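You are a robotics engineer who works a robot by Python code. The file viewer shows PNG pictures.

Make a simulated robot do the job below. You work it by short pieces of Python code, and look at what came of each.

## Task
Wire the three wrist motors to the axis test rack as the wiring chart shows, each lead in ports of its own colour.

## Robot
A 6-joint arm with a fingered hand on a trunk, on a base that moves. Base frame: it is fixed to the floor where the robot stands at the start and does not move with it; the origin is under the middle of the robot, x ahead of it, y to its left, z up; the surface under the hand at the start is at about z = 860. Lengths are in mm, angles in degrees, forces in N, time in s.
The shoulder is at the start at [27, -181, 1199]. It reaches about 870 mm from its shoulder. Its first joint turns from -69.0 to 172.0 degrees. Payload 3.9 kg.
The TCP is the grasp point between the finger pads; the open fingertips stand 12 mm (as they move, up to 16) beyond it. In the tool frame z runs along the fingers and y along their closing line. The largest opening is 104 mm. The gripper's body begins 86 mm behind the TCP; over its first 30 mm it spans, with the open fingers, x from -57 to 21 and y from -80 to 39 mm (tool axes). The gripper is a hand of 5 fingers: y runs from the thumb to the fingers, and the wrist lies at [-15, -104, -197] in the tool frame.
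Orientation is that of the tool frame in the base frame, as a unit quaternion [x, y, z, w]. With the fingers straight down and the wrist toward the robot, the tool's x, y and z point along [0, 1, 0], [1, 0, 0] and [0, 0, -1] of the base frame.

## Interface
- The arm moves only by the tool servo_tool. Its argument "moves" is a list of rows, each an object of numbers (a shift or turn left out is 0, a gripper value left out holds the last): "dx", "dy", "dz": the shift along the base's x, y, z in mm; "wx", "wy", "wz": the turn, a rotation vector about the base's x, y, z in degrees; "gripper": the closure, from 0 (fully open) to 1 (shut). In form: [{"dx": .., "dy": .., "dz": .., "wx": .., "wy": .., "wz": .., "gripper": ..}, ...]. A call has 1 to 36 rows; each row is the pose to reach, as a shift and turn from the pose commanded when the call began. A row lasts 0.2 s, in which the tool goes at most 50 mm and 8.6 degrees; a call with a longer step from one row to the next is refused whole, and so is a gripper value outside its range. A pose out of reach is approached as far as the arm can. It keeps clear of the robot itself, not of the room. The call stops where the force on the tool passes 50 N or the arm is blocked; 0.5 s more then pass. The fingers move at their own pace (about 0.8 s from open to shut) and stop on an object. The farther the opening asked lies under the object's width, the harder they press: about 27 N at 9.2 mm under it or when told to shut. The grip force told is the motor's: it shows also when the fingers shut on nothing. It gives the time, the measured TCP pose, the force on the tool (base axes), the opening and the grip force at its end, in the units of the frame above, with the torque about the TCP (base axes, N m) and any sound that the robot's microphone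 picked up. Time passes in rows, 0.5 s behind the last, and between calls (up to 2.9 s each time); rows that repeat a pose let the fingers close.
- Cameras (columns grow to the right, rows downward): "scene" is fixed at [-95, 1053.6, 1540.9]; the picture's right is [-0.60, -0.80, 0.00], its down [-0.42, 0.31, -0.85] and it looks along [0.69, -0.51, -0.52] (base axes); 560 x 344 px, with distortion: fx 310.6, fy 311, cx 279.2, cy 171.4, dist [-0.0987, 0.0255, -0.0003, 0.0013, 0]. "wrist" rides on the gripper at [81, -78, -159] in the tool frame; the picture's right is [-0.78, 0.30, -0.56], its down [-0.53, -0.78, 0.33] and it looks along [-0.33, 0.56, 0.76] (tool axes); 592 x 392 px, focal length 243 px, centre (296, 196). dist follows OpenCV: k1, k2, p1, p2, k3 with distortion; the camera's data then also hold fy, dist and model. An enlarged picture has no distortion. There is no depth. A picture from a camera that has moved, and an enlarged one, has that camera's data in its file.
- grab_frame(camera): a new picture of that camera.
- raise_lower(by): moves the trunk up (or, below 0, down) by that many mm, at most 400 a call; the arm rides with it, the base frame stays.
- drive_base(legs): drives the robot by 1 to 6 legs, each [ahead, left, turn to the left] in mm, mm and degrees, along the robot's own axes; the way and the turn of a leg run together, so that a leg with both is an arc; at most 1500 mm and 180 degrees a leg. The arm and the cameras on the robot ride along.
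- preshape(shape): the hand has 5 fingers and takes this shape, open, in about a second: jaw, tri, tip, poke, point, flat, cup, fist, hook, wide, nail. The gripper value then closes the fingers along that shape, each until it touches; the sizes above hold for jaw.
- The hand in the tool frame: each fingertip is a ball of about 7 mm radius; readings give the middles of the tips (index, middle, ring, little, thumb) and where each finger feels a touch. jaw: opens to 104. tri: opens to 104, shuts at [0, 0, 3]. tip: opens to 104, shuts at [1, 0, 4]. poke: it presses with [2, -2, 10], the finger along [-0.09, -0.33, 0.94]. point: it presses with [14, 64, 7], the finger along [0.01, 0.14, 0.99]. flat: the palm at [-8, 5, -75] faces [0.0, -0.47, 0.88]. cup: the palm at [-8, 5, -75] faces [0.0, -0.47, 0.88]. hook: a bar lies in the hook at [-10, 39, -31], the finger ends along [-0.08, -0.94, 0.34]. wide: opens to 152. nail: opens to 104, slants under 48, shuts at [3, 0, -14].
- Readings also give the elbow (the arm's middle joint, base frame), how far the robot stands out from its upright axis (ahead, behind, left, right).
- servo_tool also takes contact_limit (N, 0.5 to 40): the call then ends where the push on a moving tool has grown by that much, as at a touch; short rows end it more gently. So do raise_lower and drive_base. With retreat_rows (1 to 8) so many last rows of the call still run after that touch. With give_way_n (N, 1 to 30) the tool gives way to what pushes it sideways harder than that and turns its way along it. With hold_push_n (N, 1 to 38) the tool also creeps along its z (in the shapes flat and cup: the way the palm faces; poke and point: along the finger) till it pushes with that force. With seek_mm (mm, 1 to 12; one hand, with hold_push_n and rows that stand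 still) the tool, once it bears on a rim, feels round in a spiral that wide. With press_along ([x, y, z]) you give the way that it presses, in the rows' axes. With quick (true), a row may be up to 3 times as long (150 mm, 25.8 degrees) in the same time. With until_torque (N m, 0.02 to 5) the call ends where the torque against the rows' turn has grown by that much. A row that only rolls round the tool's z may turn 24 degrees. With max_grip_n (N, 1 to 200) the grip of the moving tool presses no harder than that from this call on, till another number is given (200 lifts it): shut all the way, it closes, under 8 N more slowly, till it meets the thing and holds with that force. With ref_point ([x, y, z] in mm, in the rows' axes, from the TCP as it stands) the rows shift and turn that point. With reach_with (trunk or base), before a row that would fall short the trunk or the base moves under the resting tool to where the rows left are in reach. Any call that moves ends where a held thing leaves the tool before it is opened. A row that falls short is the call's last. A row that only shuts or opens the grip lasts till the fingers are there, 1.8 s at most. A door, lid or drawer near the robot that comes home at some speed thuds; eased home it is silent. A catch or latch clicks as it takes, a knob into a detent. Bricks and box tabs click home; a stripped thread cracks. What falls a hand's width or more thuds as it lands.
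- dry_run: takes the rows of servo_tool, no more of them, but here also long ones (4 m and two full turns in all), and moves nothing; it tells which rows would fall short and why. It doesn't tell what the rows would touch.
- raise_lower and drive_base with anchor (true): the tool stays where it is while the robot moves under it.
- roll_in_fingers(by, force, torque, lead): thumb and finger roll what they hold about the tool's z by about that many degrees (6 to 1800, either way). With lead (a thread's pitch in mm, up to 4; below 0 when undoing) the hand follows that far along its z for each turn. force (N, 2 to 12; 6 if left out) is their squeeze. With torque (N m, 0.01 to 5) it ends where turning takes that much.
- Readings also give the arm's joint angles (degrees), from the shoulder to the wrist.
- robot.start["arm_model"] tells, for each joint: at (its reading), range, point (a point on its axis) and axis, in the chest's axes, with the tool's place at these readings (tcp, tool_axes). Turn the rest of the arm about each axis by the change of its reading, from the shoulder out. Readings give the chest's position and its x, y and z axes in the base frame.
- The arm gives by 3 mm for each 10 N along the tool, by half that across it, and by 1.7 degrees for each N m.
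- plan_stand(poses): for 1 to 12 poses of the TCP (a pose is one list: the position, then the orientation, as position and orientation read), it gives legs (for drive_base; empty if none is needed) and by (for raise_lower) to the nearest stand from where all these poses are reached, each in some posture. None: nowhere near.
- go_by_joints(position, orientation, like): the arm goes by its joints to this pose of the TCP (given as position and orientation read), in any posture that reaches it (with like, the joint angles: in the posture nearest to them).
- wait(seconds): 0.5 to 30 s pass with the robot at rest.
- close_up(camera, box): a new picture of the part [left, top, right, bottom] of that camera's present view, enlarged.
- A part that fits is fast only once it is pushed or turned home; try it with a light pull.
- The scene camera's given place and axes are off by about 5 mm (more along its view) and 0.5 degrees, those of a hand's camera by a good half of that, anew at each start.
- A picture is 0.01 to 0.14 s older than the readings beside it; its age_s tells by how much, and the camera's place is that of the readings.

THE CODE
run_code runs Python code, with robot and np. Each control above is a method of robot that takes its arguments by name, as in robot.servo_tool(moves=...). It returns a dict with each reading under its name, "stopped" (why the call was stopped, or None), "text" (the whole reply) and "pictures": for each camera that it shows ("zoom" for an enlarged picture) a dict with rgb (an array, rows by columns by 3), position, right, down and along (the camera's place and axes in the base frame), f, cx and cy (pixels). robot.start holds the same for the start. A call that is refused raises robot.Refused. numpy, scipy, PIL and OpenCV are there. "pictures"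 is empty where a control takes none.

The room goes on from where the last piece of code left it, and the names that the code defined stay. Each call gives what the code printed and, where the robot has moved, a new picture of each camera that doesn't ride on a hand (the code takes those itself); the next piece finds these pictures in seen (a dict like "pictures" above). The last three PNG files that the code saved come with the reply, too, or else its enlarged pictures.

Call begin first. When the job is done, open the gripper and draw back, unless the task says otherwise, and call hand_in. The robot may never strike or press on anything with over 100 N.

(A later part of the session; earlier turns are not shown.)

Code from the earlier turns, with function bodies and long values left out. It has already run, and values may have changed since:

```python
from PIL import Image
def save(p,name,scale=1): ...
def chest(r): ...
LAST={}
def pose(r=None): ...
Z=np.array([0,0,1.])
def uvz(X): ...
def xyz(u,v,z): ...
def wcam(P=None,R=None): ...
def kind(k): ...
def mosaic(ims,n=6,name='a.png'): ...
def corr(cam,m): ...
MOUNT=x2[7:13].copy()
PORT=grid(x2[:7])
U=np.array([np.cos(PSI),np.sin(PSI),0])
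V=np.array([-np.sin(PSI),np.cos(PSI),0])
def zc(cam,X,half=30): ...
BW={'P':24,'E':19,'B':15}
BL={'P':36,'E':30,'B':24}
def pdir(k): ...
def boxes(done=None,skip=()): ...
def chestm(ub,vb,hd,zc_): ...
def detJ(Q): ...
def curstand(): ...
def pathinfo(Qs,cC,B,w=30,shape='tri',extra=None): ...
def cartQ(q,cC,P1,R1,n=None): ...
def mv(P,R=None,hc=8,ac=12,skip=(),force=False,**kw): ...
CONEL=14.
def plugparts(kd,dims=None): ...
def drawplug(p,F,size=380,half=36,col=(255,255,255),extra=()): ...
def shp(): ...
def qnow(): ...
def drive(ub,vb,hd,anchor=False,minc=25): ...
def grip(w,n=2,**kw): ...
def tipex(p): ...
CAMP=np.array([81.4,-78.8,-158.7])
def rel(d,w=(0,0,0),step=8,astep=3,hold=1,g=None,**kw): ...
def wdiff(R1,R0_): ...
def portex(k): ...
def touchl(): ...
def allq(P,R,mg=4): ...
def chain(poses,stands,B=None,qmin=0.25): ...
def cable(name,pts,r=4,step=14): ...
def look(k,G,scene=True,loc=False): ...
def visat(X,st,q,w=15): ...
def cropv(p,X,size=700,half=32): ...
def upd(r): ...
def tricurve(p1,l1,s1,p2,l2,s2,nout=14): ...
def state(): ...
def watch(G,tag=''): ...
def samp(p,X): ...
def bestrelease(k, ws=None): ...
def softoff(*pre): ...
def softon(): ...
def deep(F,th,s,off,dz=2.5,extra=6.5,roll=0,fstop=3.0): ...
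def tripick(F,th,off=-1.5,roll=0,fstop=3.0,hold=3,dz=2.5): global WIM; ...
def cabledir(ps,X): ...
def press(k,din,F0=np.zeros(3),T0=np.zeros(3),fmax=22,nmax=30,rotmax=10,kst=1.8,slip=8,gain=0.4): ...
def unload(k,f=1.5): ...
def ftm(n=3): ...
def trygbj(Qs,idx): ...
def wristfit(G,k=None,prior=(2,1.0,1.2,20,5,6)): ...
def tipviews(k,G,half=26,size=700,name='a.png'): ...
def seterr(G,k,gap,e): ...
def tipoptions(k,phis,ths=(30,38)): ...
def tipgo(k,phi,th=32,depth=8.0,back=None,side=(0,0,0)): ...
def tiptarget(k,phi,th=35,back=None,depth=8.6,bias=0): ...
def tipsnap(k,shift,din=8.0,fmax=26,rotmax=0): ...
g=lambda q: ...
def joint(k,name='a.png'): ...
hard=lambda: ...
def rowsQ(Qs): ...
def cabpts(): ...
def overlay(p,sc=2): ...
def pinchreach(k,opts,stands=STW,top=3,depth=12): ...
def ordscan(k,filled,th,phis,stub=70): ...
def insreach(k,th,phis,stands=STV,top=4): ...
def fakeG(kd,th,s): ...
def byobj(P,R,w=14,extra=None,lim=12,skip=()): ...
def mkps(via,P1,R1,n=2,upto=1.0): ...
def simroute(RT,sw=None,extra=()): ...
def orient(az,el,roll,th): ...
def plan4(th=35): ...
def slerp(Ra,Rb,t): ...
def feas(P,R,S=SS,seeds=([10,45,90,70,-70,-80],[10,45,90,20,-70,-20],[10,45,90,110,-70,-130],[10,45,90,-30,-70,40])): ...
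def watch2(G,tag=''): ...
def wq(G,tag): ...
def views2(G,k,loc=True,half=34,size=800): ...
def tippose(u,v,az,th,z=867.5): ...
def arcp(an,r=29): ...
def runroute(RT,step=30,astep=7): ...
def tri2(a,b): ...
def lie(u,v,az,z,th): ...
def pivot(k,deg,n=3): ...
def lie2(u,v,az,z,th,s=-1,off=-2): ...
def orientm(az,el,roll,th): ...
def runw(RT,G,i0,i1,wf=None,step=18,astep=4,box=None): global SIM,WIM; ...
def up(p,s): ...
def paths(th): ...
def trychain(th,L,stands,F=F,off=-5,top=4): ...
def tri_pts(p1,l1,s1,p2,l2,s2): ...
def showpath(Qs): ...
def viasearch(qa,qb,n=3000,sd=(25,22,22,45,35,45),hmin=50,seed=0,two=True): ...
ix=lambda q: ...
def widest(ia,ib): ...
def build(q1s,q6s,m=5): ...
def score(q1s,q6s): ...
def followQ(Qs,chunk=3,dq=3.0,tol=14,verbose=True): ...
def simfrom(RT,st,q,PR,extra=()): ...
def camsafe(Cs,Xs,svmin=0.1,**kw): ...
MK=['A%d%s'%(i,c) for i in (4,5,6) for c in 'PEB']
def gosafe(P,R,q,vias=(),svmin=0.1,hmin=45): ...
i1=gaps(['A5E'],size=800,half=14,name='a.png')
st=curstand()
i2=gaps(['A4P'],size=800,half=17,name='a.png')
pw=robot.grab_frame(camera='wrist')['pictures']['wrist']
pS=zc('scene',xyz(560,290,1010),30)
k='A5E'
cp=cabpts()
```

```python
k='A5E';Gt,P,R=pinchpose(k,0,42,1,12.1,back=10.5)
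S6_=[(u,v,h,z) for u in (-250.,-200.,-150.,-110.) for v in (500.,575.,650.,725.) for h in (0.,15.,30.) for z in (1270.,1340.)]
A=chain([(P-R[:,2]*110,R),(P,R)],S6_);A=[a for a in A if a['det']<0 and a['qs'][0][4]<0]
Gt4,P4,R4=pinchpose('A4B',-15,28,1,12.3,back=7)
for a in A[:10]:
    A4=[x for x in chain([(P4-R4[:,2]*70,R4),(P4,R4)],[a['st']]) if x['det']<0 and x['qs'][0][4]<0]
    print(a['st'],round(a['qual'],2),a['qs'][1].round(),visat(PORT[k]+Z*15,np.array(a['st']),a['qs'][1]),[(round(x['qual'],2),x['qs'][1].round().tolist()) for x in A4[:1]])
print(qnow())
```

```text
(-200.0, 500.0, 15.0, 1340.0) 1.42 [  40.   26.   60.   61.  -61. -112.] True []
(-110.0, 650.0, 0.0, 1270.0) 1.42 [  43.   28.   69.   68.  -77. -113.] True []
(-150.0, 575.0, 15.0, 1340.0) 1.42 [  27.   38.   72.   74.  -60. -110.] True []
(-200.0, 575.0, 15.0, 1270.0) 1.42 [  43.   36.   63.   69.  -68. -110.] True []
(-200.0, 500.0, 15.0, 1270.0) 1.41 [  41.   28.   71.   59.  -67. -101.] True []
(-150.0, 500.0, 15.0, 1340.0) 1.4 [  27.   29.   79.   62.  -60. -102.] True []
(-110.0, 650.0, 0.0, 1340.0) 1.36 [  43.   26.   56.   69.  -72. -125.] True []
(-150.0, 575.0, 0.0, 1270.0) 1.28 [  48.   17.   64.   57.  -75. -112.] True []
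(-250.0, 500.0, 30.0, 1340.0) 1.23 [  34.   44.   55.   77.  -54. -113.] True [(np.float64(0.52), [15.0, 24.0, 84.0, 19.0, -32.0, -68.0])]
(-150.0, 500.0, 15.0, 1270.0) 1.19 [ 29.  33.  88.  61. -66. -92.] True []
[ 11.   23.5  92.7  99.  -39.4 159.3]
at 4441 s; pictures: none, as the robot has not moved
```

```python
st=np.array([-200.,500,15,1340]);grip(BW['E']+8,3,max_grip_n=200)
Pp=P-R[:,2]*110-U*40+Z*50;cC=chestm(*st);a=[x for x in A if tuple(x['st'])==tuple(st)][0];qp=cartQ(a['qs'][0],cC,Pp,R)[-1];print(qp)
I=pathinfo(qp[None],chest(LAST),boxes(),LAST['grip_width'],shp(),None);print(uvz(I['P'][0]),I['hand'],I['arm'],I['self'])
gosafe(I['P'][0],I['R'][0],qp)
drive(*st[:3],minc=35);print(uvz(pose()[0]),uvz(Pp),qnow())
pw=robot.grab_frame(camera='wrist')['pictures']['wrist'];Image.fromarray(overlay(pw,2)).save('a.png')
```

```text
[ 17.3  44.5 109.8  64.5 -64.5 -75.2]
[ 361.5  238.9 1102.4] [151.2] [268.3] [140.9]
go [ 17.  44. 110.  65. -64. -75.] hand 92 arm 182 self 28 sv 0.21
stand [-199.3  501.    15.  1336.9]
[ 427.   303.1 1102. ] [ 431.7  302.1 1108. ] [ 16.7  45.1 110.4  64.7 -63.8 -74.8]
at 4461 s; pictures: scene, a.png
```

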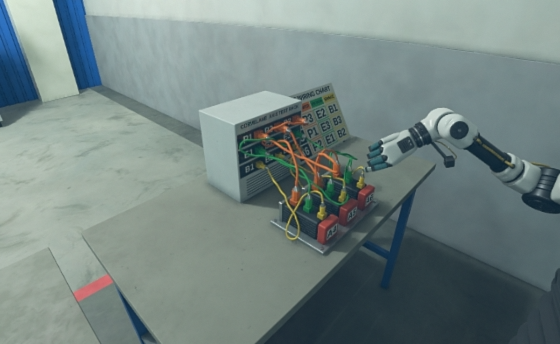

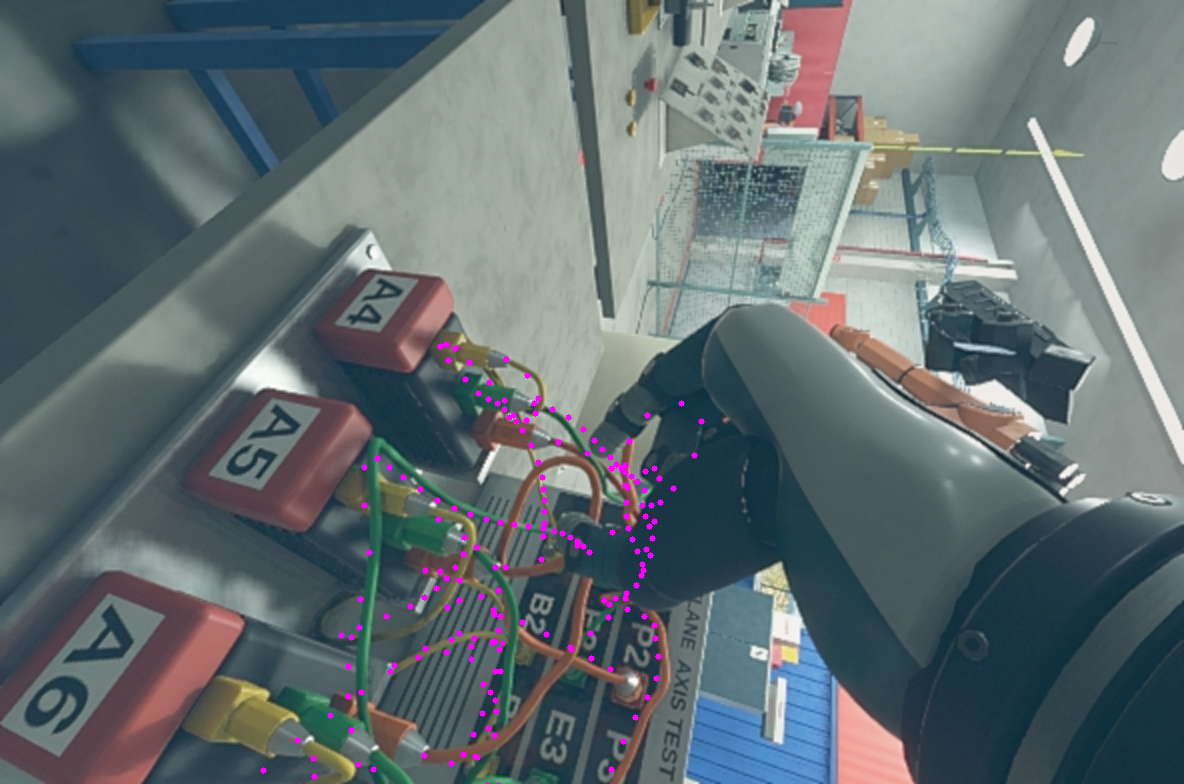

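```python
l1=[(920,285),(890,170),(800,120),(720,100),(650,160),(590,230),(550,350),(550,480),(580,590),(610,635),(600,580),(540,470),(450,370),(380,270),(300,140),(220,0)]
l2=[(430,752),(490,745),(545,690),(578,620),(595,540),(597,480),(560,460),(520,485),(503,550),(515,615),(560,655),(595,672)]
pts=tricurve(pS,l1,3,pw,l2,2,nout=18);print(pts.astype(int).tolist())
cable('A6P',pts.tolist()+[(758,277,1102)],r=5)
for t in (0,20,45,80): print(t,byobj(P-R[:,2]*t,R,w=27,lim=15,skip=(k,'plug'+k)))
```

```text
miss 2.0 len 530
[[607, 193, 1009], [617, 197, 1035], [637, 213, 1047], [629, 237, 1060], [614, 260, 1074], [606, 287, 1080], [600, 316, 1079], [589, 345, 1075], [573, 371, 1069], [564, 375, 1042], [569, 357, 1017], [587, 337, 1015], [610, 317, 1010], [637, 304, 1013], [664, 290, 1015], [690, 282, 1028], [715, 276, 1045], [729, 279, 1065]]
0 {'CA5B': (-0.4, 'CA5B_9', 20), 'CE1': (2.5, 'CE1_13', 0), 'CA5E': (4.4, 'CA5E_1', 32)}
20 {'CA5B': (0.3, 'CA5B_8', 8), 'CA5E': (9.2, 'CA5E_0', 8)}
45 {'CA5B': (2.9, 'CA5B_9', 8)}
80 {'CA5B': (14.5, 'CA5B_10', 8)}
at 4461 s; pictures: none, as the robot has not moved
```

```python
softoff('A5B')
mv(P-R[:,2]*100,R,step=15,hc=5);r=mv(P-R[:,2]*45,R,step=10,hc=-2,skip=(k,'plug'+k),contact_limit=3);print(r['stopped'],uvz(LAST['force']));upd(robot.wait(seconds=0.5))
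def whereami(k,Gt,loc=True,half=50):
    vs,Pc,Rc=look(k,Gt,True,loc);Fp=dict(kd=kind(k),c=PORT[k]-pdir(k)*(BL[kind(k)]/2+0.6),R=pose()[1]@Gt['Rt'])
    ims=[drawplug(p,Fp,600,half,extra=list(portex(k))+(list(tipex(p)) if i==0 else [])) for i,p in enumerate(vs)];mosaic(ims,name='a.png');print('tcp (camera-fixed)',uvz(Pc),'odometry',uvz(pose()[0]));return Pc,Rc
Pc,Rc=whereami(k,Gt);print('to pinch',uvz(P-Pc),'rest',uvz(P-Pc-R[:,2]*((P-Pc)@R[:,2])),wdiff(R,Rc))
```

```text
None [0.7 0.6 0.1]
  loc [] tcp shift [0. 0. 0.] sd [9. 9. 9.] rms 0.00
tcp (camera-fixed) [ 518.7  302.3 1015.1] odometry [ 520.5  301.8 1015.3]
to pinch [ 34.7  -0.2 -30.7] rest [ 0.3 -0.2  0.3] [ 0.3 -0.2 -0.1]
at 4466 s; pictures: scene, a.png
```

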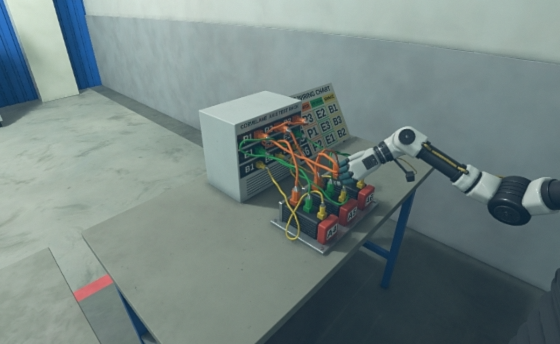

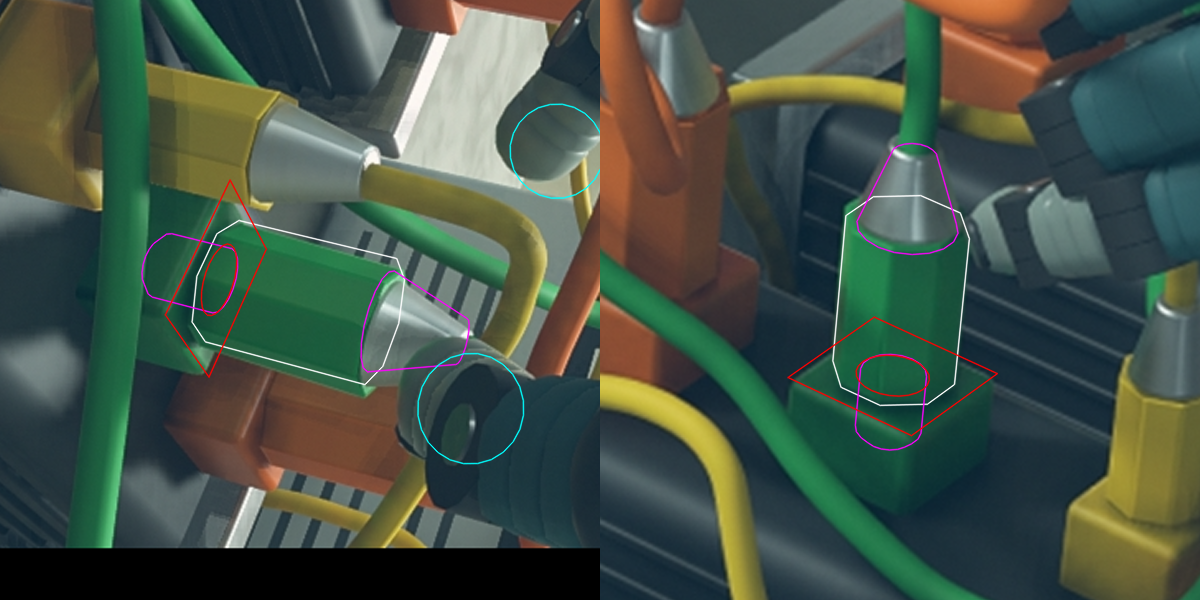

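```python
r=rel((P-Pc)-R[:,2]*14-V*1.0,step=5,contact_limit=3);upd(robot.wait(seconds=0.5));print(r['stopped'],uvz(LAST['mean force']),touchl())
if not r['stopped']:
    r=rel(R[:,2]*14,step=4,contact_limit=3);upd(robot.wait(seconds=0.5));print(r['stopped'],uvz(LAST['mean force']),touchl())
Pc,Rc=whereami(k,Gt,half=40);print('to pinch',uvz(P-Pc),state())
```

```text
None [-0.6  0.1  0.7] []
None [-0.6 -0.1  0.6] []
  loc [] tcp shift [0. 0. 0.] sd [9. 9. 9.] rms 0.00
tcp (camera-fixed) [553.4 302.  983.8] odometry [555.5 301.4 983.6]
to pinch [0.1 0.  0.5] gf 0.1 w 28.7 I [-0.4 19.9  4.6] M [ -8.9  -4.1 -46.6] T [  0.3 -20.8   3.4]
at 4471 s; pictures: scene, a.png
```

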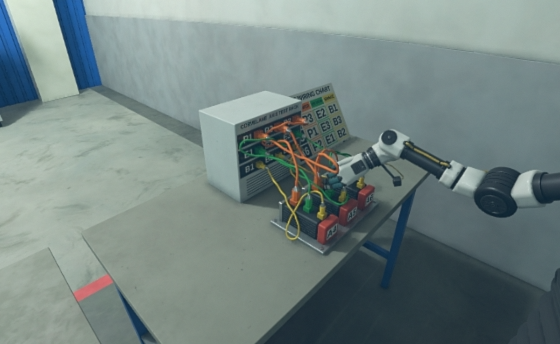

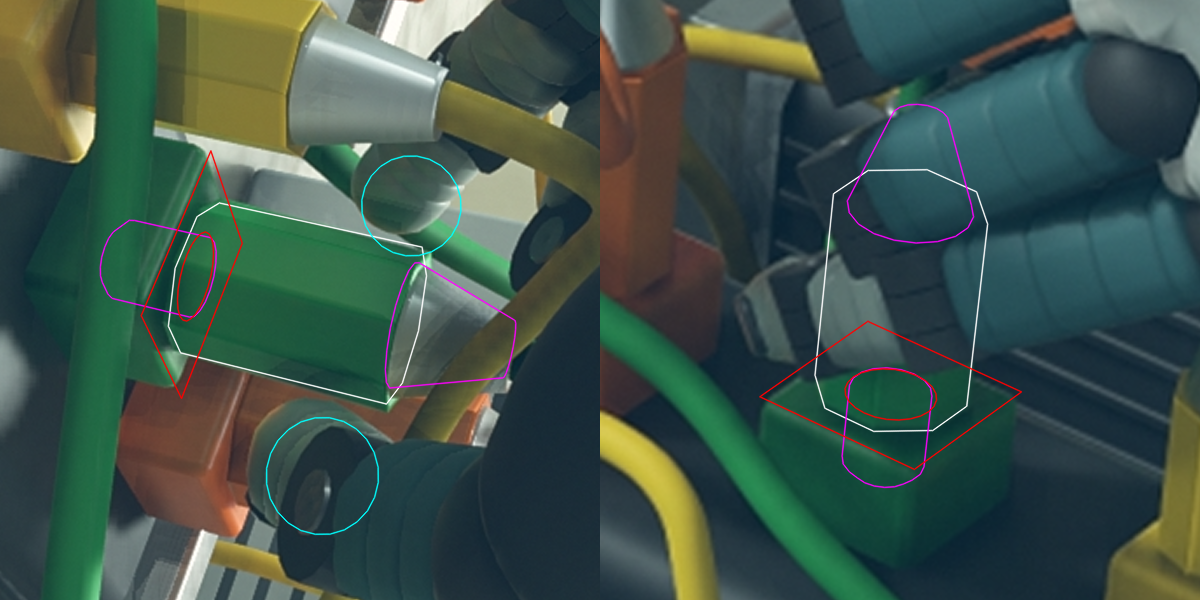

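```python
F0,T0=pinch();sn=press3(k,F0,T0,fmax=11.5,nhi=3,nmax=14,gain=0.35,ymax=5,step=1.0)
p=zc('wrist',PORT[k],40);i1=cropv(p,PORT[k]+Z*10,600,28)['rgb']
unl(k);grip(BW['E']+3,2,max_grip_n=200);grip(BW['E']+8,2);print('  open',uvz(LAST['mean force']),touchl())
p=zc('wrist',PORT[k],40);i2=cropv(p,PORT[k]+Z*10,600,28)['rgb'];mosaic([(255*(i/255.)**0.7).astype('uint8') for i in (i1,i2)],name='a.png')
```

```text
gf 26.9 w 10.1 I [ 1.3 13.2  4. ] M [ -7.7  -2.1 -57.7] T [  0.3 -14.3   2.8] [ 1.4 -0.3  1.6] ['touch: [[1.4, 8.7, 4.3], -, -, -, [-0.1, -11.1, 3.1]]']
   1.0 (-0.9) Fax  2.6 Fy  0.4 Fa  0.3 | Fe y -1.9 a -0.2 | y -0.4 gf 27 w 10.0 x [1.3 0.3] 
   2.0 (-0.7) Fax  3.7 Fy  0.6 Fa  0.6 | Fe y -1.0 a  0.9 | y -1.0 gf 27 w 9.8 x [0.6 0.3] 
   3.0 (-0.7) Fax  5.2 Fy  1.5 Fa  1.2 | Fe y -0.5 a  1.7 | y -1.3 gf 27 w 9.8 x [ 0.6 -0.2] 
   4.0 (-0.9) Fax  6.8 Fy  1.7 Fa  1.2 | Fe y -0.1 a  1.4 | y -1.3 gf 27 w 9.7 x [ 0.6 -1. ] 
   5.0 (-0.6) Fax  7.8 Fy  2.0 Fa  1.2 | Fe y -0.2 a  2.0 | y -1.3 gf 27 w 9.7 x [ 0.6 -1. ] 
   6.0 ( 0.1) Fax  8.2 Fy  2.1 Fa  1.3 | Fe y -0.2 a  1.4 | y -1.3 gf 27 w 9.7 x [ 0.6 -1. ] 
   7.0 ( 0.3) Fax  9.4 Fy  2.2 Fa  1.3 | Fe y -0.6 a  2.4 | y -1.3 gf 27 w 9.7 x [ 0.6 -1.3] 
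   7.4 ( 0.6) Fax  9.5 Fy  2.8 Fa  0.5 | Fe y -0.2 a  0.1 | y -1.3 gf 27 w 9.5 x [ 0.6 -1.3] 
   7.8 ( 1.0) Fax  9.6 Fy  2.3 Fa  1.2 | Fe y -0.1 a  1.7 | y -1.3 gf 27 w 9.5 x [ 0.6 -1.3] 
  unloaded [ 0.5  0.2 -0. ] gf 26.8 w 9.5 I [ 0.6 12.8  4.7] M [ -7.7  -2.1 -57.7] T [  0.5 -15.4   3. ]
  open [-0.4  0.1  0.5] []
at 4498 s; pictures: scene, a.png
```

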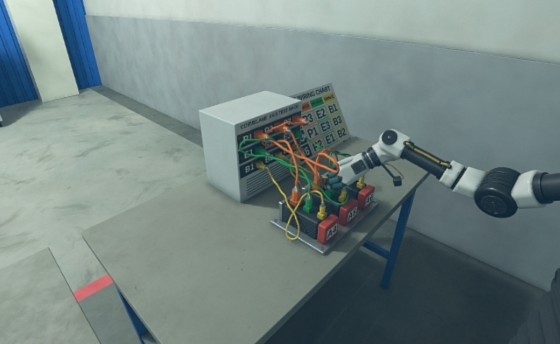

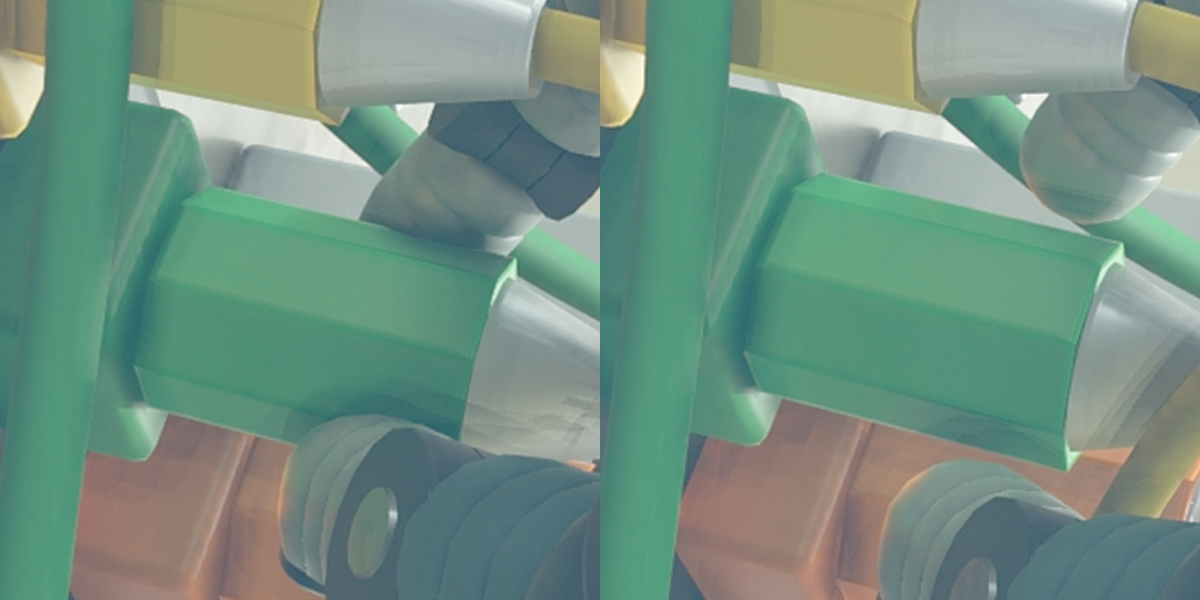

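```python
r=rel(-R[:,2]*45+Z*0.5,step=5,hold=2,contact_limit=3);print(r['stopped'],uvz(LAST['force']),touchl())
r=rel(-R[:,2]*65,step=10,hold=2,contact_limit=3);print(r['stopped'],uvz(LAST['force']),touchl(),uvz(pose()[0]));softon()
k='A4B'
for th,phi in ((30,-15),(35,0),(35,-25)):
    Gt,P,R=pinchpose(k,phi,th,1,12.3,back=6)
    A=[a for a in chain([(P-R[:,2]*90,R),(P,R)],S6_) if a['det']<0 and a['qs'][0][4]<0]
    print(th,phi,byobj(P,R,w=23,lim=25,skip=(k,'plug'+k)),[(a['st'],round(a['qual'],2),a['qs'][1].round().tolist()) for a in A[:3]])
```

```text
None [-0.2  0.3 -0.1] []
None [-0.1  0.2 -0.5] [] [ 474.   299.8 1058. ]
30 -15 {'CA4B': (10.8, 'CA4B_28', 8)} [((-250.0, 725.0, 15.0, 1270.0), np.float64(1.46), [27.0, 38.0, 78.0, 60.0, -44.0, -97.0]), ((-250.0, 575.0, 30.0, 1340.0), np.float64(1.46), [9.0, 36.0, 86.0, 33.0, -29.0, -68.0]), ((-200.0, 725.0, 15.0, 1340.0), np.float64(1.46), [14.0, 38.0, 83.0, 63.0, -35.0, -98.0])]
35 0 {'CA4B': (11.1, 'CA4B_28', 8)} [((-250.0, 500.0, 30.0, 1270.0), np.float64(1.05), [19.0, 39.0, 93.0, 52.0, -48.0, -81.0]), ((-200.0, 500.0, 30.0, 1340.0), np.float64(1.05), [7.0, 36.0, 96.0, 49.0, -40.0, -81.0]), ((-250.0, 500.0, 30.0, 1340.0), np.float64(1.05), [18.0, 34.0, 83.0, 55.0, -42.0, -91.0])]
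35 -25 {'CA4B': (10.7, 'CA4B_28', 8)} [((-250.0, 725.0, 15.0, 1340.0), np.float64(1.36), [28.0, 29.0, 69.0, 45.0, -38.0, -88.0]), ((-250.0, 725.0, 15.0, 1270.0), np.float64(1.36), [29.0, 33.0, 79.0, 41.0, -47.0, -78.0]), ((-200.0, 725.0, 15.0, 1340.0), np.float64(1.36), [15.0, 33.0, 84.0, 41.0, -38.0, -77.0])]
at 4504 s; pictures: scene
```

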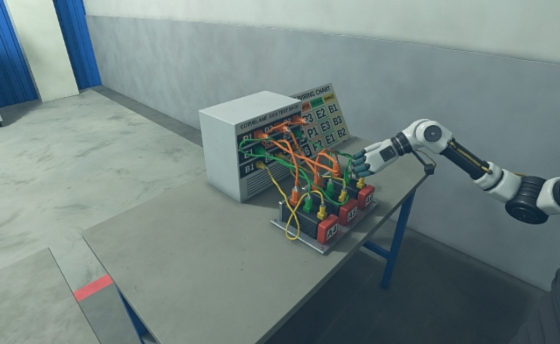

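```python
Gt,P,R=pinchpose(k,-5,35,1,12.3,back=6)
A=[a for a in chain([(P-R[:,2]*90,R),(P,R)],[(-260.,600.,20.,1340.),(-260.,620.,15.,1340.),(-250.,600.,25.,1340.)]) if a['det']<0 and a['qs'][0][4]<0];print([(a['st'],round(a['qual'],2),a['qs'][0].round().tolist()) for a in A])
a=A[0];st=curstand();drive(-262,st[1],st[2],minc=25);drive(*a['st'][:3],minc=30);print(uvz(pose()[0]))
grip(BW['B']+9,3,max_grip_n=200)
Q=allq(P-R[:,2]*90,R,8);q=min(Q,key=lambda q:np.abs(q-a['qs'][0]).max());gosafe(P-R[:,2]*90,R,q,hmin=30)
r=mv(P-R[:,2]*40,R,step=10,hc=2,skip=(k,'plug'+k),contact_limit=3);upd(robot.wait(seconds=0.5));print(r['stopped'])
Pc,Rc=whereami(k,Gt,half=40);print('to pinch',uvz(P-Pc),'rest',uvz(P-Pc-R[:,2]*((P-Pc)@R[:,2])),wdiff(R,Rc))
```

```text
[((-250.0, 600.0, 25.0, 1340.0), np.float64(1.12), [0.0, 49.0, 105.0, 52.0, -37.0, -70.0]), ((-260.0, 600.0, 20.0, 1340.0), np.float64(1.11), [13.0, 37.0, 99.0, 52.0, -48.0, -82.0]), ((-260.0, 620.0, 15.0, 1340.0), np.float64(1.11), [19.0, 31.0, 94.0, 54.0, -54.0, -90.0])]
stand [-262.   501.5   15.  1336.4]
stand [-254.1  600.2   24.9 1336.8]
[ 448.1  519.9 1059.4]
go [  1.  49. 104.  53. -38. -70.] hand 60 arm 86 self 77 sv 0.27
None
  loc [] tcp shift [0. 0. 0.] sd [9. 9. 9.] rms 0.00
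tcp (camera-fixed) [467.9 422.9 999.9] odometry [467.5 422.3 999.3]
to pinch [ 33.3  -5.6 -23.1] rest [ 0.  -2.6  0.3] [ 0.1 -0.   0.1]
at 4520 s; pictures: scene, a.png
```

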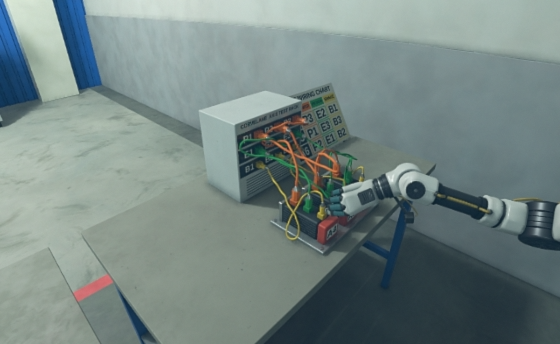

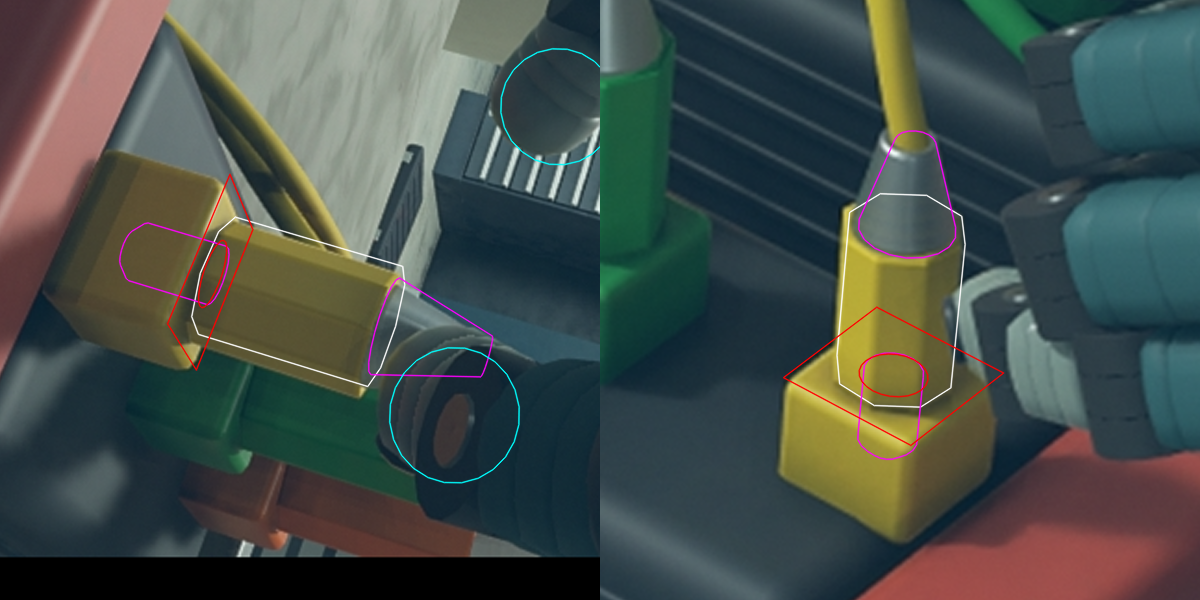

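```python
r=rel((P-Pc)-R[:,2]*14-V*0.8,step=5,contact_limit=3);upd(robot.wait(seconds=0.5));print(r['stopped'],uvz(LAST['mean force']),touchl())
if not r['stopped']:
    r=rel(R[:,2]*14,step=4,contact_limit=3);upd(robot.wait(seconds=0.5));print(r['stopped'],uvz(LAST['mean force']),touchl())
Pc,Rc=whereami(k,Gt,half=35);print('to pinch',uvz(P-Pc),state())
```

```text
None [ 0.  -0.3 -0.2] []
None [0.1 0.1 0. ] []
  loc [] tcp shift [0. 0. 0.] sd [9. 9. 9.] rms 0.00
tcp (camera-fixed) [501.  416.2 976.3] odometry [502.6 415.6 976.8]
to pinch [0.2 1.1 0.6] gf 0.1 w 23.5 I [-0.3 18.3  3.7] M [ -8.9  -3.3 -47.1] T [  0.2 -21.6   3.2]
at 4525 s; pictures: scene, a.png
```

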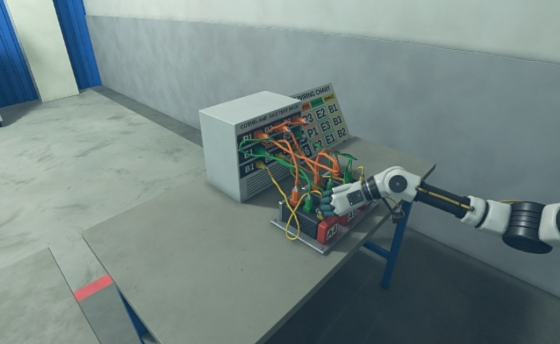

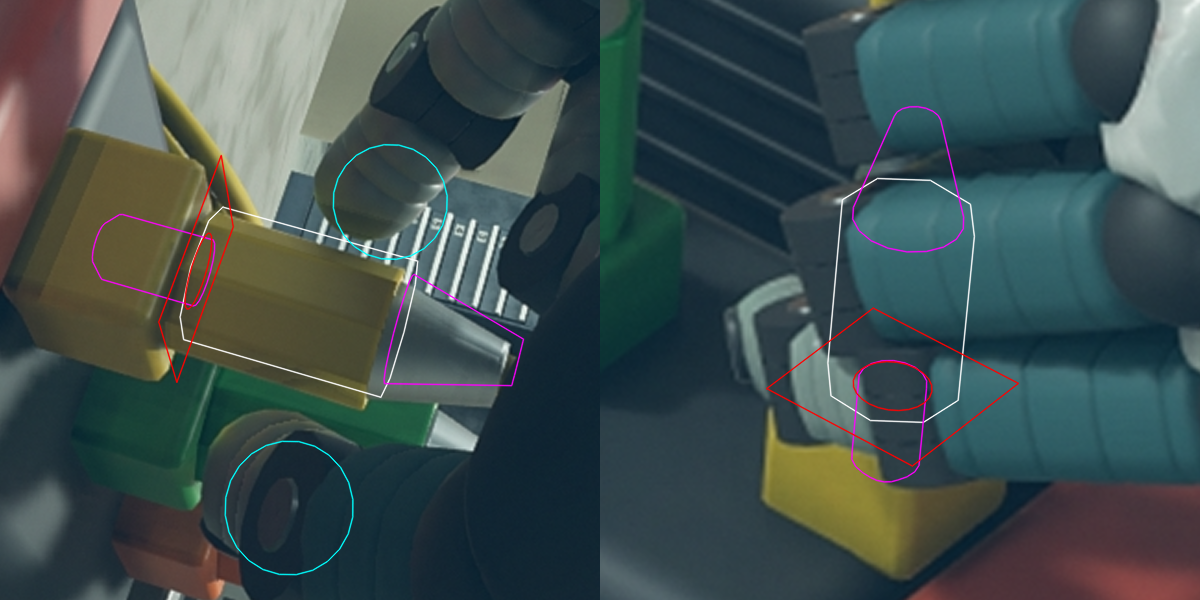

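```python
rel(-Z*1.2+U*0.5,hold=2)
F0,T0=pinch();sn=press3(k,F0,T0,fmax=11.5,nhi=3,nmax=14,gain=0.35,ymax=5,step=1.0)
p=zc('wrist',PORT[k],40);i1=cropv(p,PORT[k]+Z*10,600,24)['rgb']
unl(k);grip(BW['B']+3,2,max_grip_n=200);grip(BW['B']+9,2);print('  open',uvz(LAST['mean force']),touchl())
p=zc('wrist',PORT[k],40);i2=cropv(p,PORT[k]+Z*10,600,24)['rgb'];mosaic([(255*(i/255.)**0.7).astype('uint8') for i in (i1,i2)],name='a.png')
r=rel(-R[:,2]*35,step=5,hold=2,contact_limit=3);print(r['stopped'],uvz(LAST['force']),touchl())
r=rel(-R[:,2]*55,step=10,hold=2,contact_limit=3);print(r['stopped'],uvz(LAST['force']),touchl(),uvz(pose()[0]),qnow())
```

```text
gf 26.7 w 8.6 I [ 1.2 12.1  3.3] M [ -7.8  -1.4 -59.3] T [ -0.4 -12.1   1.5] [ 1.6 -0.5  0.7] ['touch: [[0.7, 7.7, 4.0], -, -, -, [0.5, -6.7, 2.8]]']
   1.0 (-0.8) Fax  2.4 Fy  0.5 Fa  1.2 | Fe y -2.1 a  0.1 | y -0.6 gf 26 w 8.6 x [ 1.2 -0.4] 
   1.5 (-1.4) Fax  4.1 Fy  1.0 Fa  1.2 | Fe y -0.2 a -0.3 | y -1.3 gf 27 w 8.0 x [1.2 0.1] 
   2.5 (-1.1) Fax  5.1 Fy  1.4 Fa  0.9 | Fe y -1.0 a -1.0 | y -1.3 gf 27 w 8.0 x [1.2 0.1] 
   3.5 (-1.2) Fax  6.6 Fy  1.7 Fa  1.8 | Fe y -0.7 a  1.4 | y -1.5 gf 27 w 8.0 x [1.2 0.1] 
   4.5 (-0.4) Fax  6.9 Fy  2.3 Fa  1.3 | Fe y -0.2 a  0.2 | y -1.7 gf 27 w 7.9 x [1.2 0.1] 
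   5.5 (-0.7) Fax  8.7 Fy  2.1 Fa  1.3 | Fe y -0.2 a  0.8 | y -1.7 gf 27 w 7.9 x [1.2 0.1] 
   6.5 (-0.3) Fax  9.5 Fy  2.0 Fa  0.2 | Fe y -0.6 a -0.6 | y -1.7 gf 27 w 7.9 x [1.2 0.1] 
   6.9 ( 0.2) Fax  9.4 Fy  2.0 Fa  0.3 | Fe y -1.2 a -1.0 | y -1.7 gf 28 w 7.9 x [1.2 0.1] 
   7.3 (-0.3) Fax 10.7 Fy  2.4 Fa  0.5 | Fe y  1.5 a -0.2 | y -2.0 gf 27 w 8.0 x [1.2 0.1] 
  unloaded [0.1 0.4 0.6] gf 26.8 w 8.0 I [ 0.5 11.6  4.5] M [ -7.8  -1.4 -59.3] T [  0.5 -12.1   2.7]
  open [ 0.1  0.2 -0.2] []
None [-0.2 -0.3 -0.1] []
None [-0.4 -0.  -0.7] [] [ 428.   421.1 1028.6] [  0.2  50.5 104.6  53.1 -36.9 -69.2]
at 4561 s; pictures: scene, a.png
```

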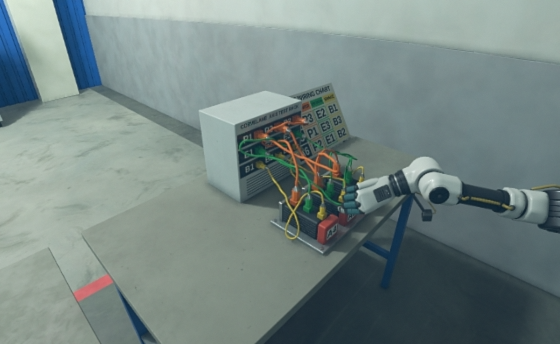

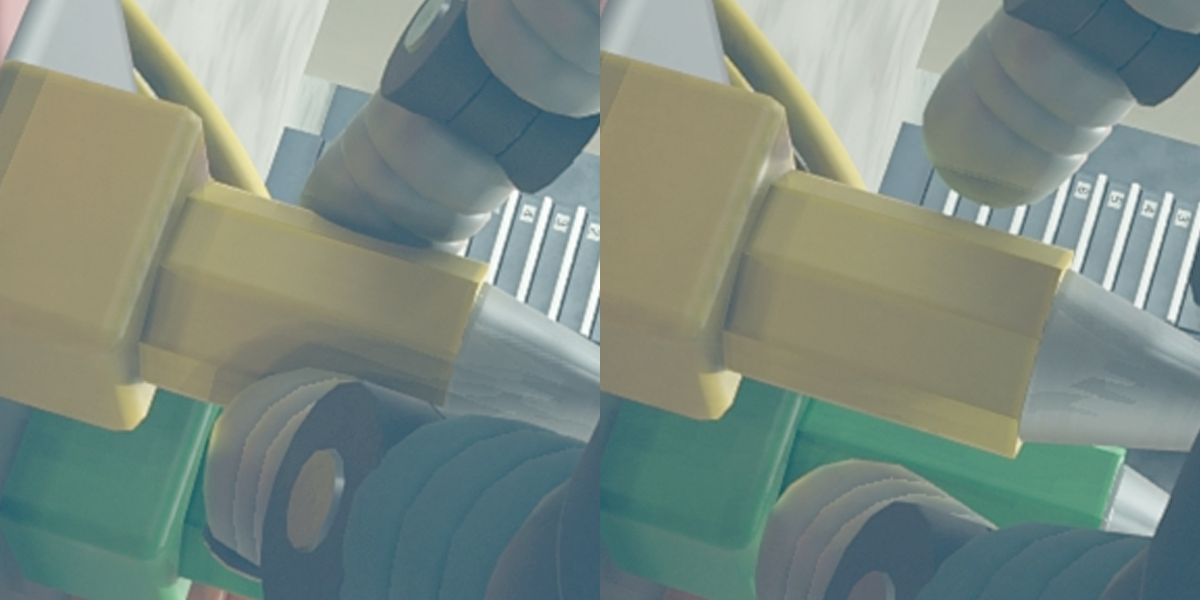

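```python
Cs=[xyz(u,v,957) for u in (230,270,310) for v in (120,160,200,240)]
o=camplan(Cs,[PORT[x] for x in ('A4P','A4B','A5P','A5B')],n=3000,top=200,hmin=45)
o=[x for x in o if detJ(x[3][None])[0][0]<0 and detJ(x[3][None])[1][0]>0.13 and x[3][4]<0]
for sc,P_,R_,q,h in o[:5]: print(uvz(P_+R_@CAMP).round(),uvz(P_).round(),q.round(),round(h))
if o:
    sc,P_,R_,q,h=o[0];gosafe(P_,R_,q);print(uvz(corr(wcam(),MOUNT)['position']));ims=gaps(MK,size=420)
```

```text
cam cands 1002 175 [(74, [270.0, 160.0, 957.0], 61), (75, [270.0, 160.0, 957.0], 52), (84, [270.0, 200.0, 957.0], 46)]
[270. 200. 957.] [ 427.  305. 1005.] [  12.   59.   48.  152.  -67. -159.] 46
[230. 160. 957.] [ 400.  228. 1024.] [ -31.   78.   70. -138.  -37.  122.] 86
[230. 160. 957.] [ 400.  229. 1023.] [ -31.   78.   70. -140.  -37.  123.] 86
[230. 240. 957.] [ 376.  328. 1051.] [ -28.   74.   80. -141.  -41.  118.] 100
[230. 200. 957.] [ 386.  291. 1029.] [ -30.   77.   77. -142.  -36.  117.] 98
go [  12.   59.   48.  152.  -67. -159.] hand 46 arm 126 self 164 sv 0.16
[269.2 199.9 951.9]
A6P not seen
A6E not seen
A6B not seen
at 4569 s; pictures: scene, a.png
```

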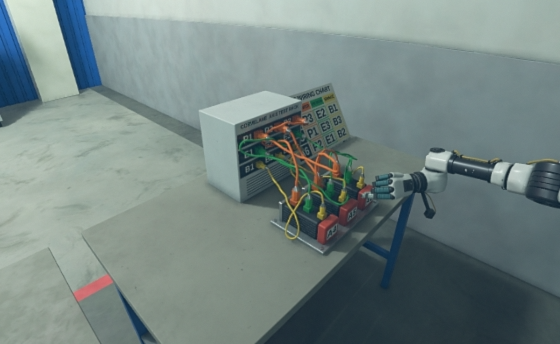

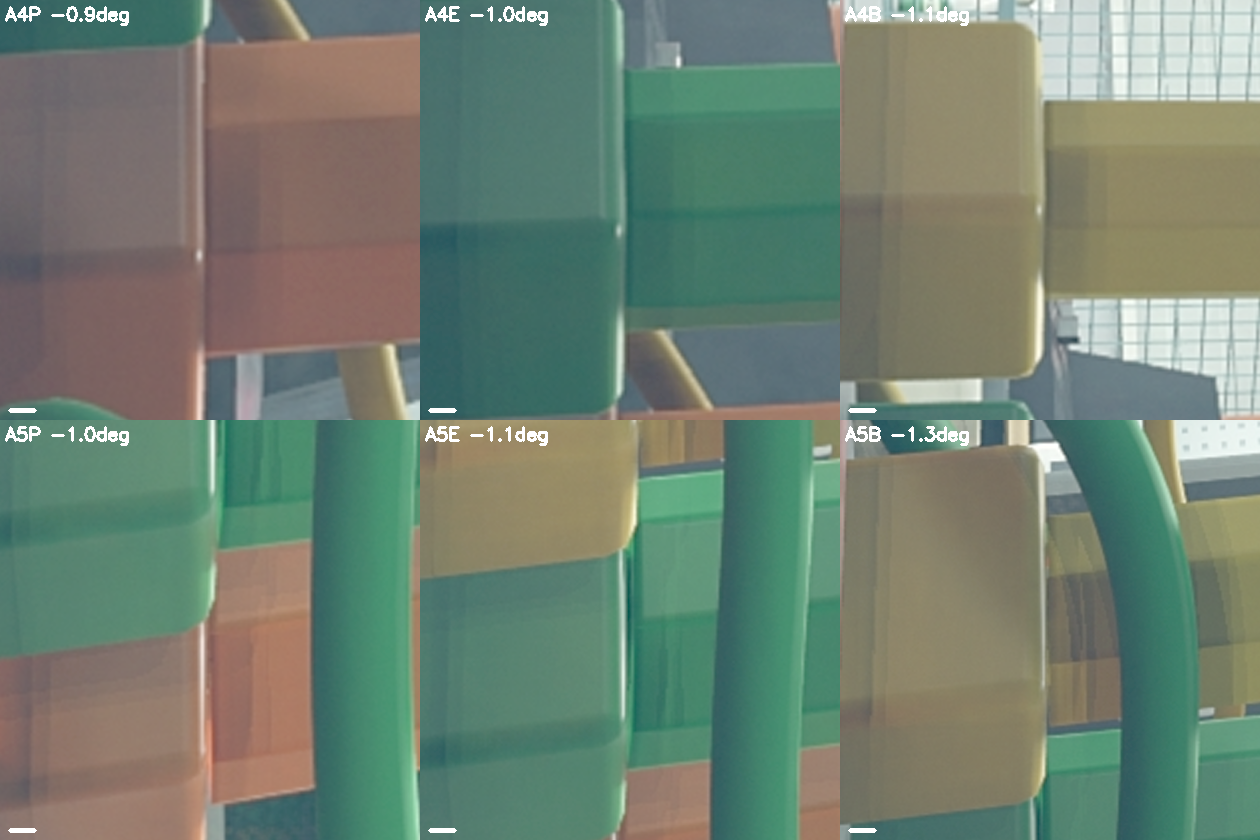

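```python
rel(Z*4.5-U*10,hold=2);st=curstand();drive(st[0],st[1]-95,st[2],minc=30);upd(robot.wait(seconds=0.5))
print(uvz(corr(wcam(),MOUNT)['position']));ims=gaps(MK,size=420)
```

```text
stand [-254.5  505.9   24.9 1336.7]
[259.3 104.6 954.3]
at 4573 s; pictures: scene, a.png
```

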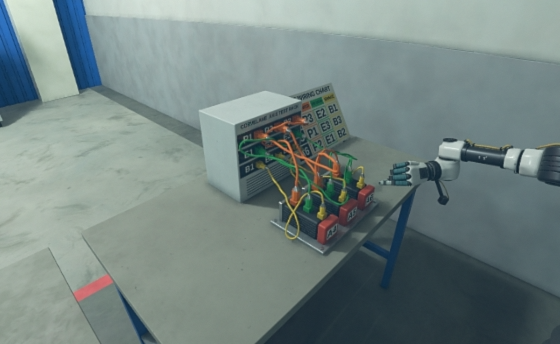

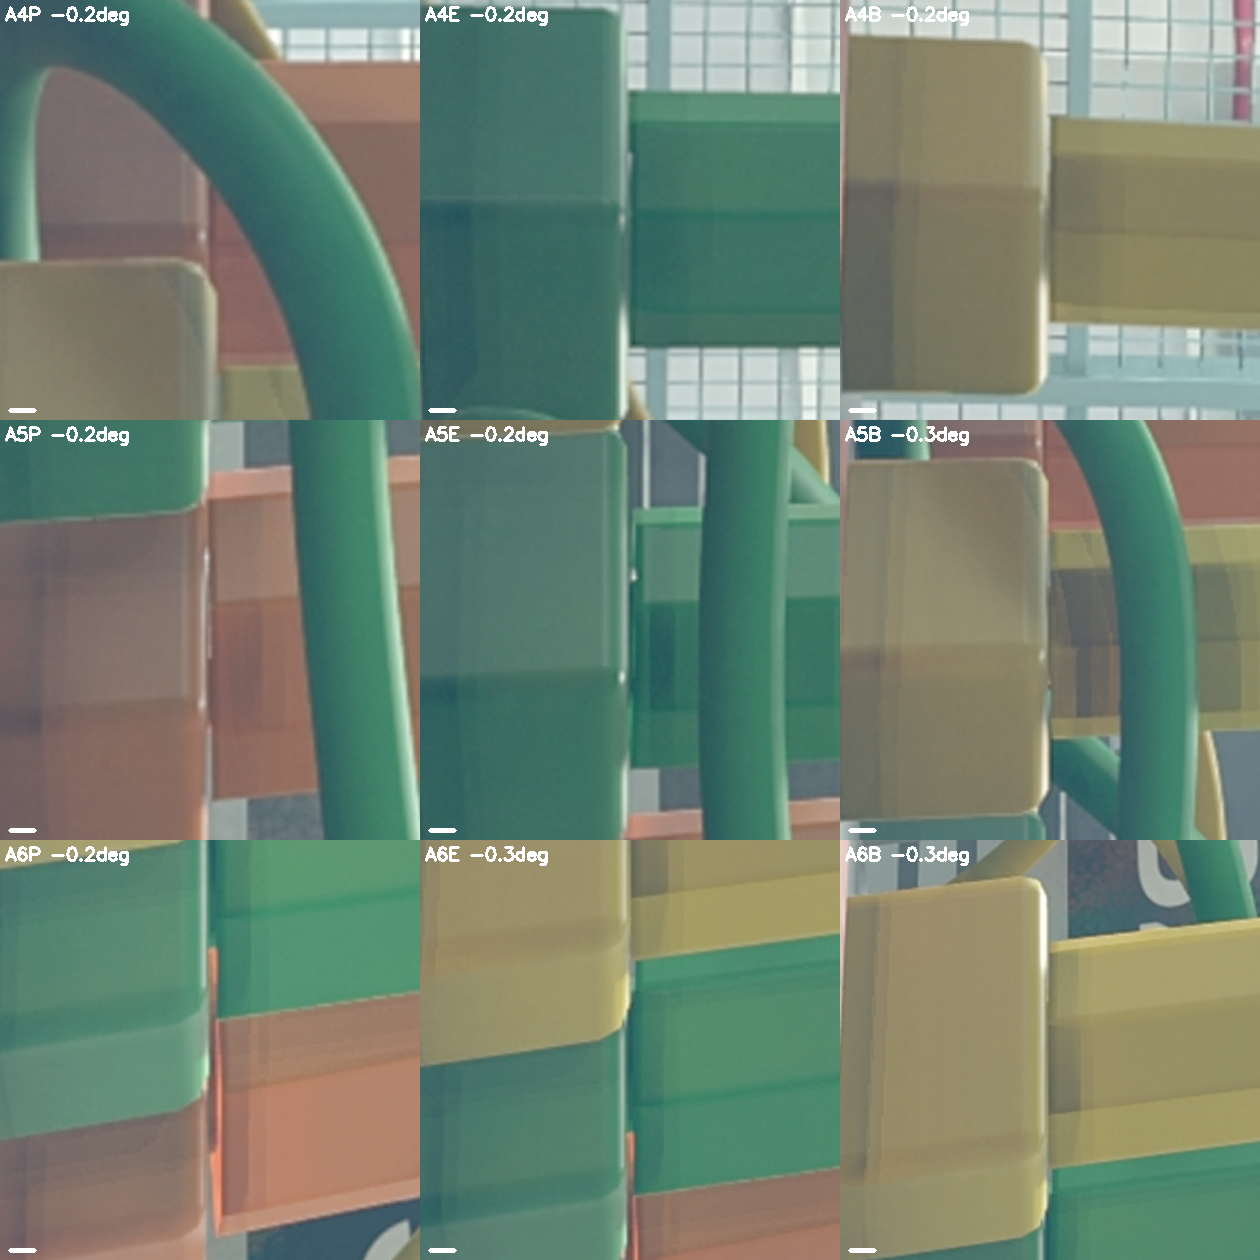

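```python
rel(Z*1.5,hold=2);st=curstand();drive(st[0],st[1]-130,st[2],minc=30);upd(robot.wait(seconds=0.5))
print(uvz(corr(wcam(),MOUNT)['position']));ims=gaps(['A6P','A6E','A6B'],size=640,half=17)
```

```text
stand [-245.9  373.7   24.9 1337.3]
[259.8 -27.4 956.6]
at 4576 s; pictures: scene, a.png
```

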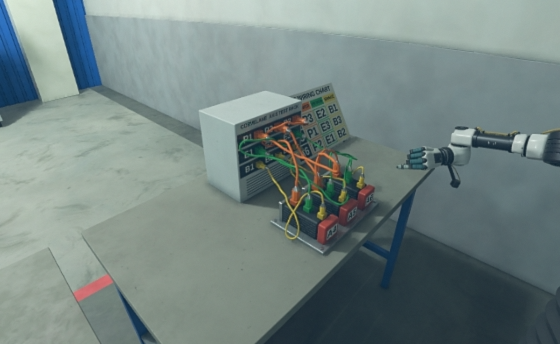

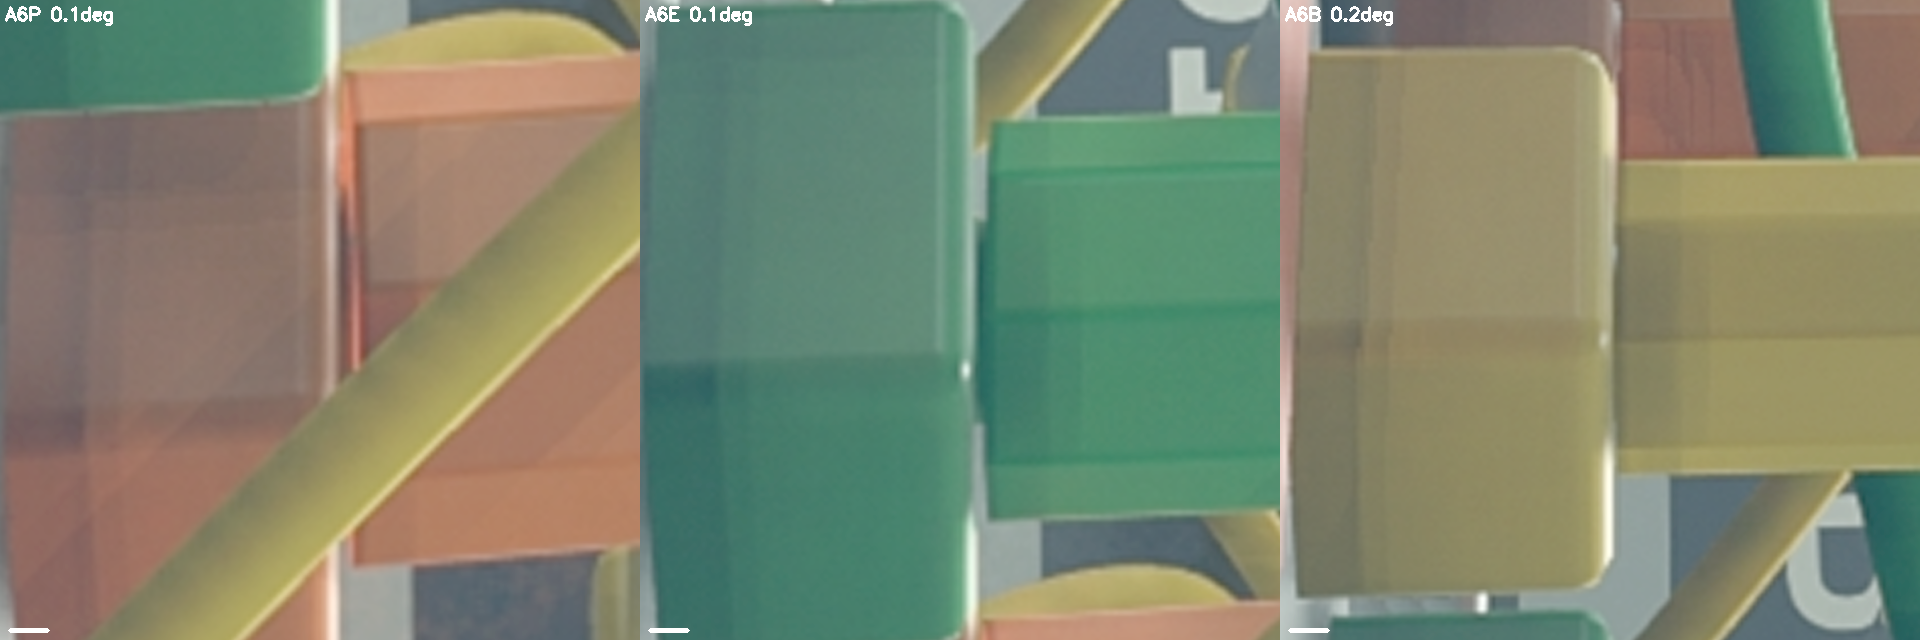

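```python
k='A6E';cp=cabpts();print(cp['E1'][-12:].round().tolist());print(cp['A6B'][:6].round().tolist(),cp['A6B'][-8:].round().tolist())
for s,th,phi in ((1,42,0),(1,42,12),(1,38,25),(1,35,45),(1,35,70),(-1,58,30),(-1,50,45),(-1,40,60)):
    Gt,P,R=pinchpose(k,phi,th,s,12.2,back=10.5);o={}
    for t in (0,15,30,50,80):
        for a_,b_ in byobj(P-R[:,2]*t,R,w=27,lim=10,skip=(k,'plug'+k)).items(): o[a_]=min(o.get(a_,99),b_[0])
    print(s,th,phi,o)
pW=zc('wrist',PORT[k]+Z*40,70);Image.fromarray(overlay(pW,2)).save('a.png')
```

```text
[[497.0, 290.0, 966.0], [518.0, 271.0, 970.0], [536.0, 249.0, 968.0], [548.0, 230.0, 967.0], [555.0, 217.0, 970.0], [562.0, 203.0, 975.0], [570.0, 190.0, 982.0], [573.0, 177.0, 993.0], [572.0, 166.0, 1008.0], [566.0, 160.0, 1028.0], [559.0, 167.0, 1030.0], [557.0, 180.0, 1010.0]]
[[761.0, 271.0, 979.0], [744.0, 259.0, 965.0], [726.0, 248.0, 951.0], [709.0, 236.0, 937.0], [696.0, 220.0, 924.0], [689.0, 200.0, 913.0]] [[595.0, 115.0, 912.0], [584.0, 126.0, 926.0], [573.0, 136.0, 939.0], [563.0, 146.0, 954.0], [552.0, 157.0, 972.0], [540.0, 166.0, 986.0], [527.0, 174.0, 998.0], [512.0, 182.0, 1001.0]]
1 42 0 {'CE1': -7.8, 'CA6B': -10.2}
1 42 12 {'CE1': -3.5, 'CA6B': -8.4}
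1 38 25 {'CE1': -3.4, 'CA6B': -5.1, 'plugA6B': 4.0}
1 35 45 {'CE1': -7.7, 'CA6B': -12.7, 'plugA6B': -3.4}
1 35 70 {'CE1': -8.2, 'CA6B': -11.7, 'plugA6B': -0.9}
-1 58 30 {'CE1': -5.8, 'CA6B': -0.1}
-1 50 45 {'CE1': -7.2, 'CA6B': -4.1, 'plugA6B': 6.4}
-1 40 60 {'CE1': -9.2, 'CA6B': -12.9, 'plugA6B': 1.7}
at 4576 s; pictures: a.png
```

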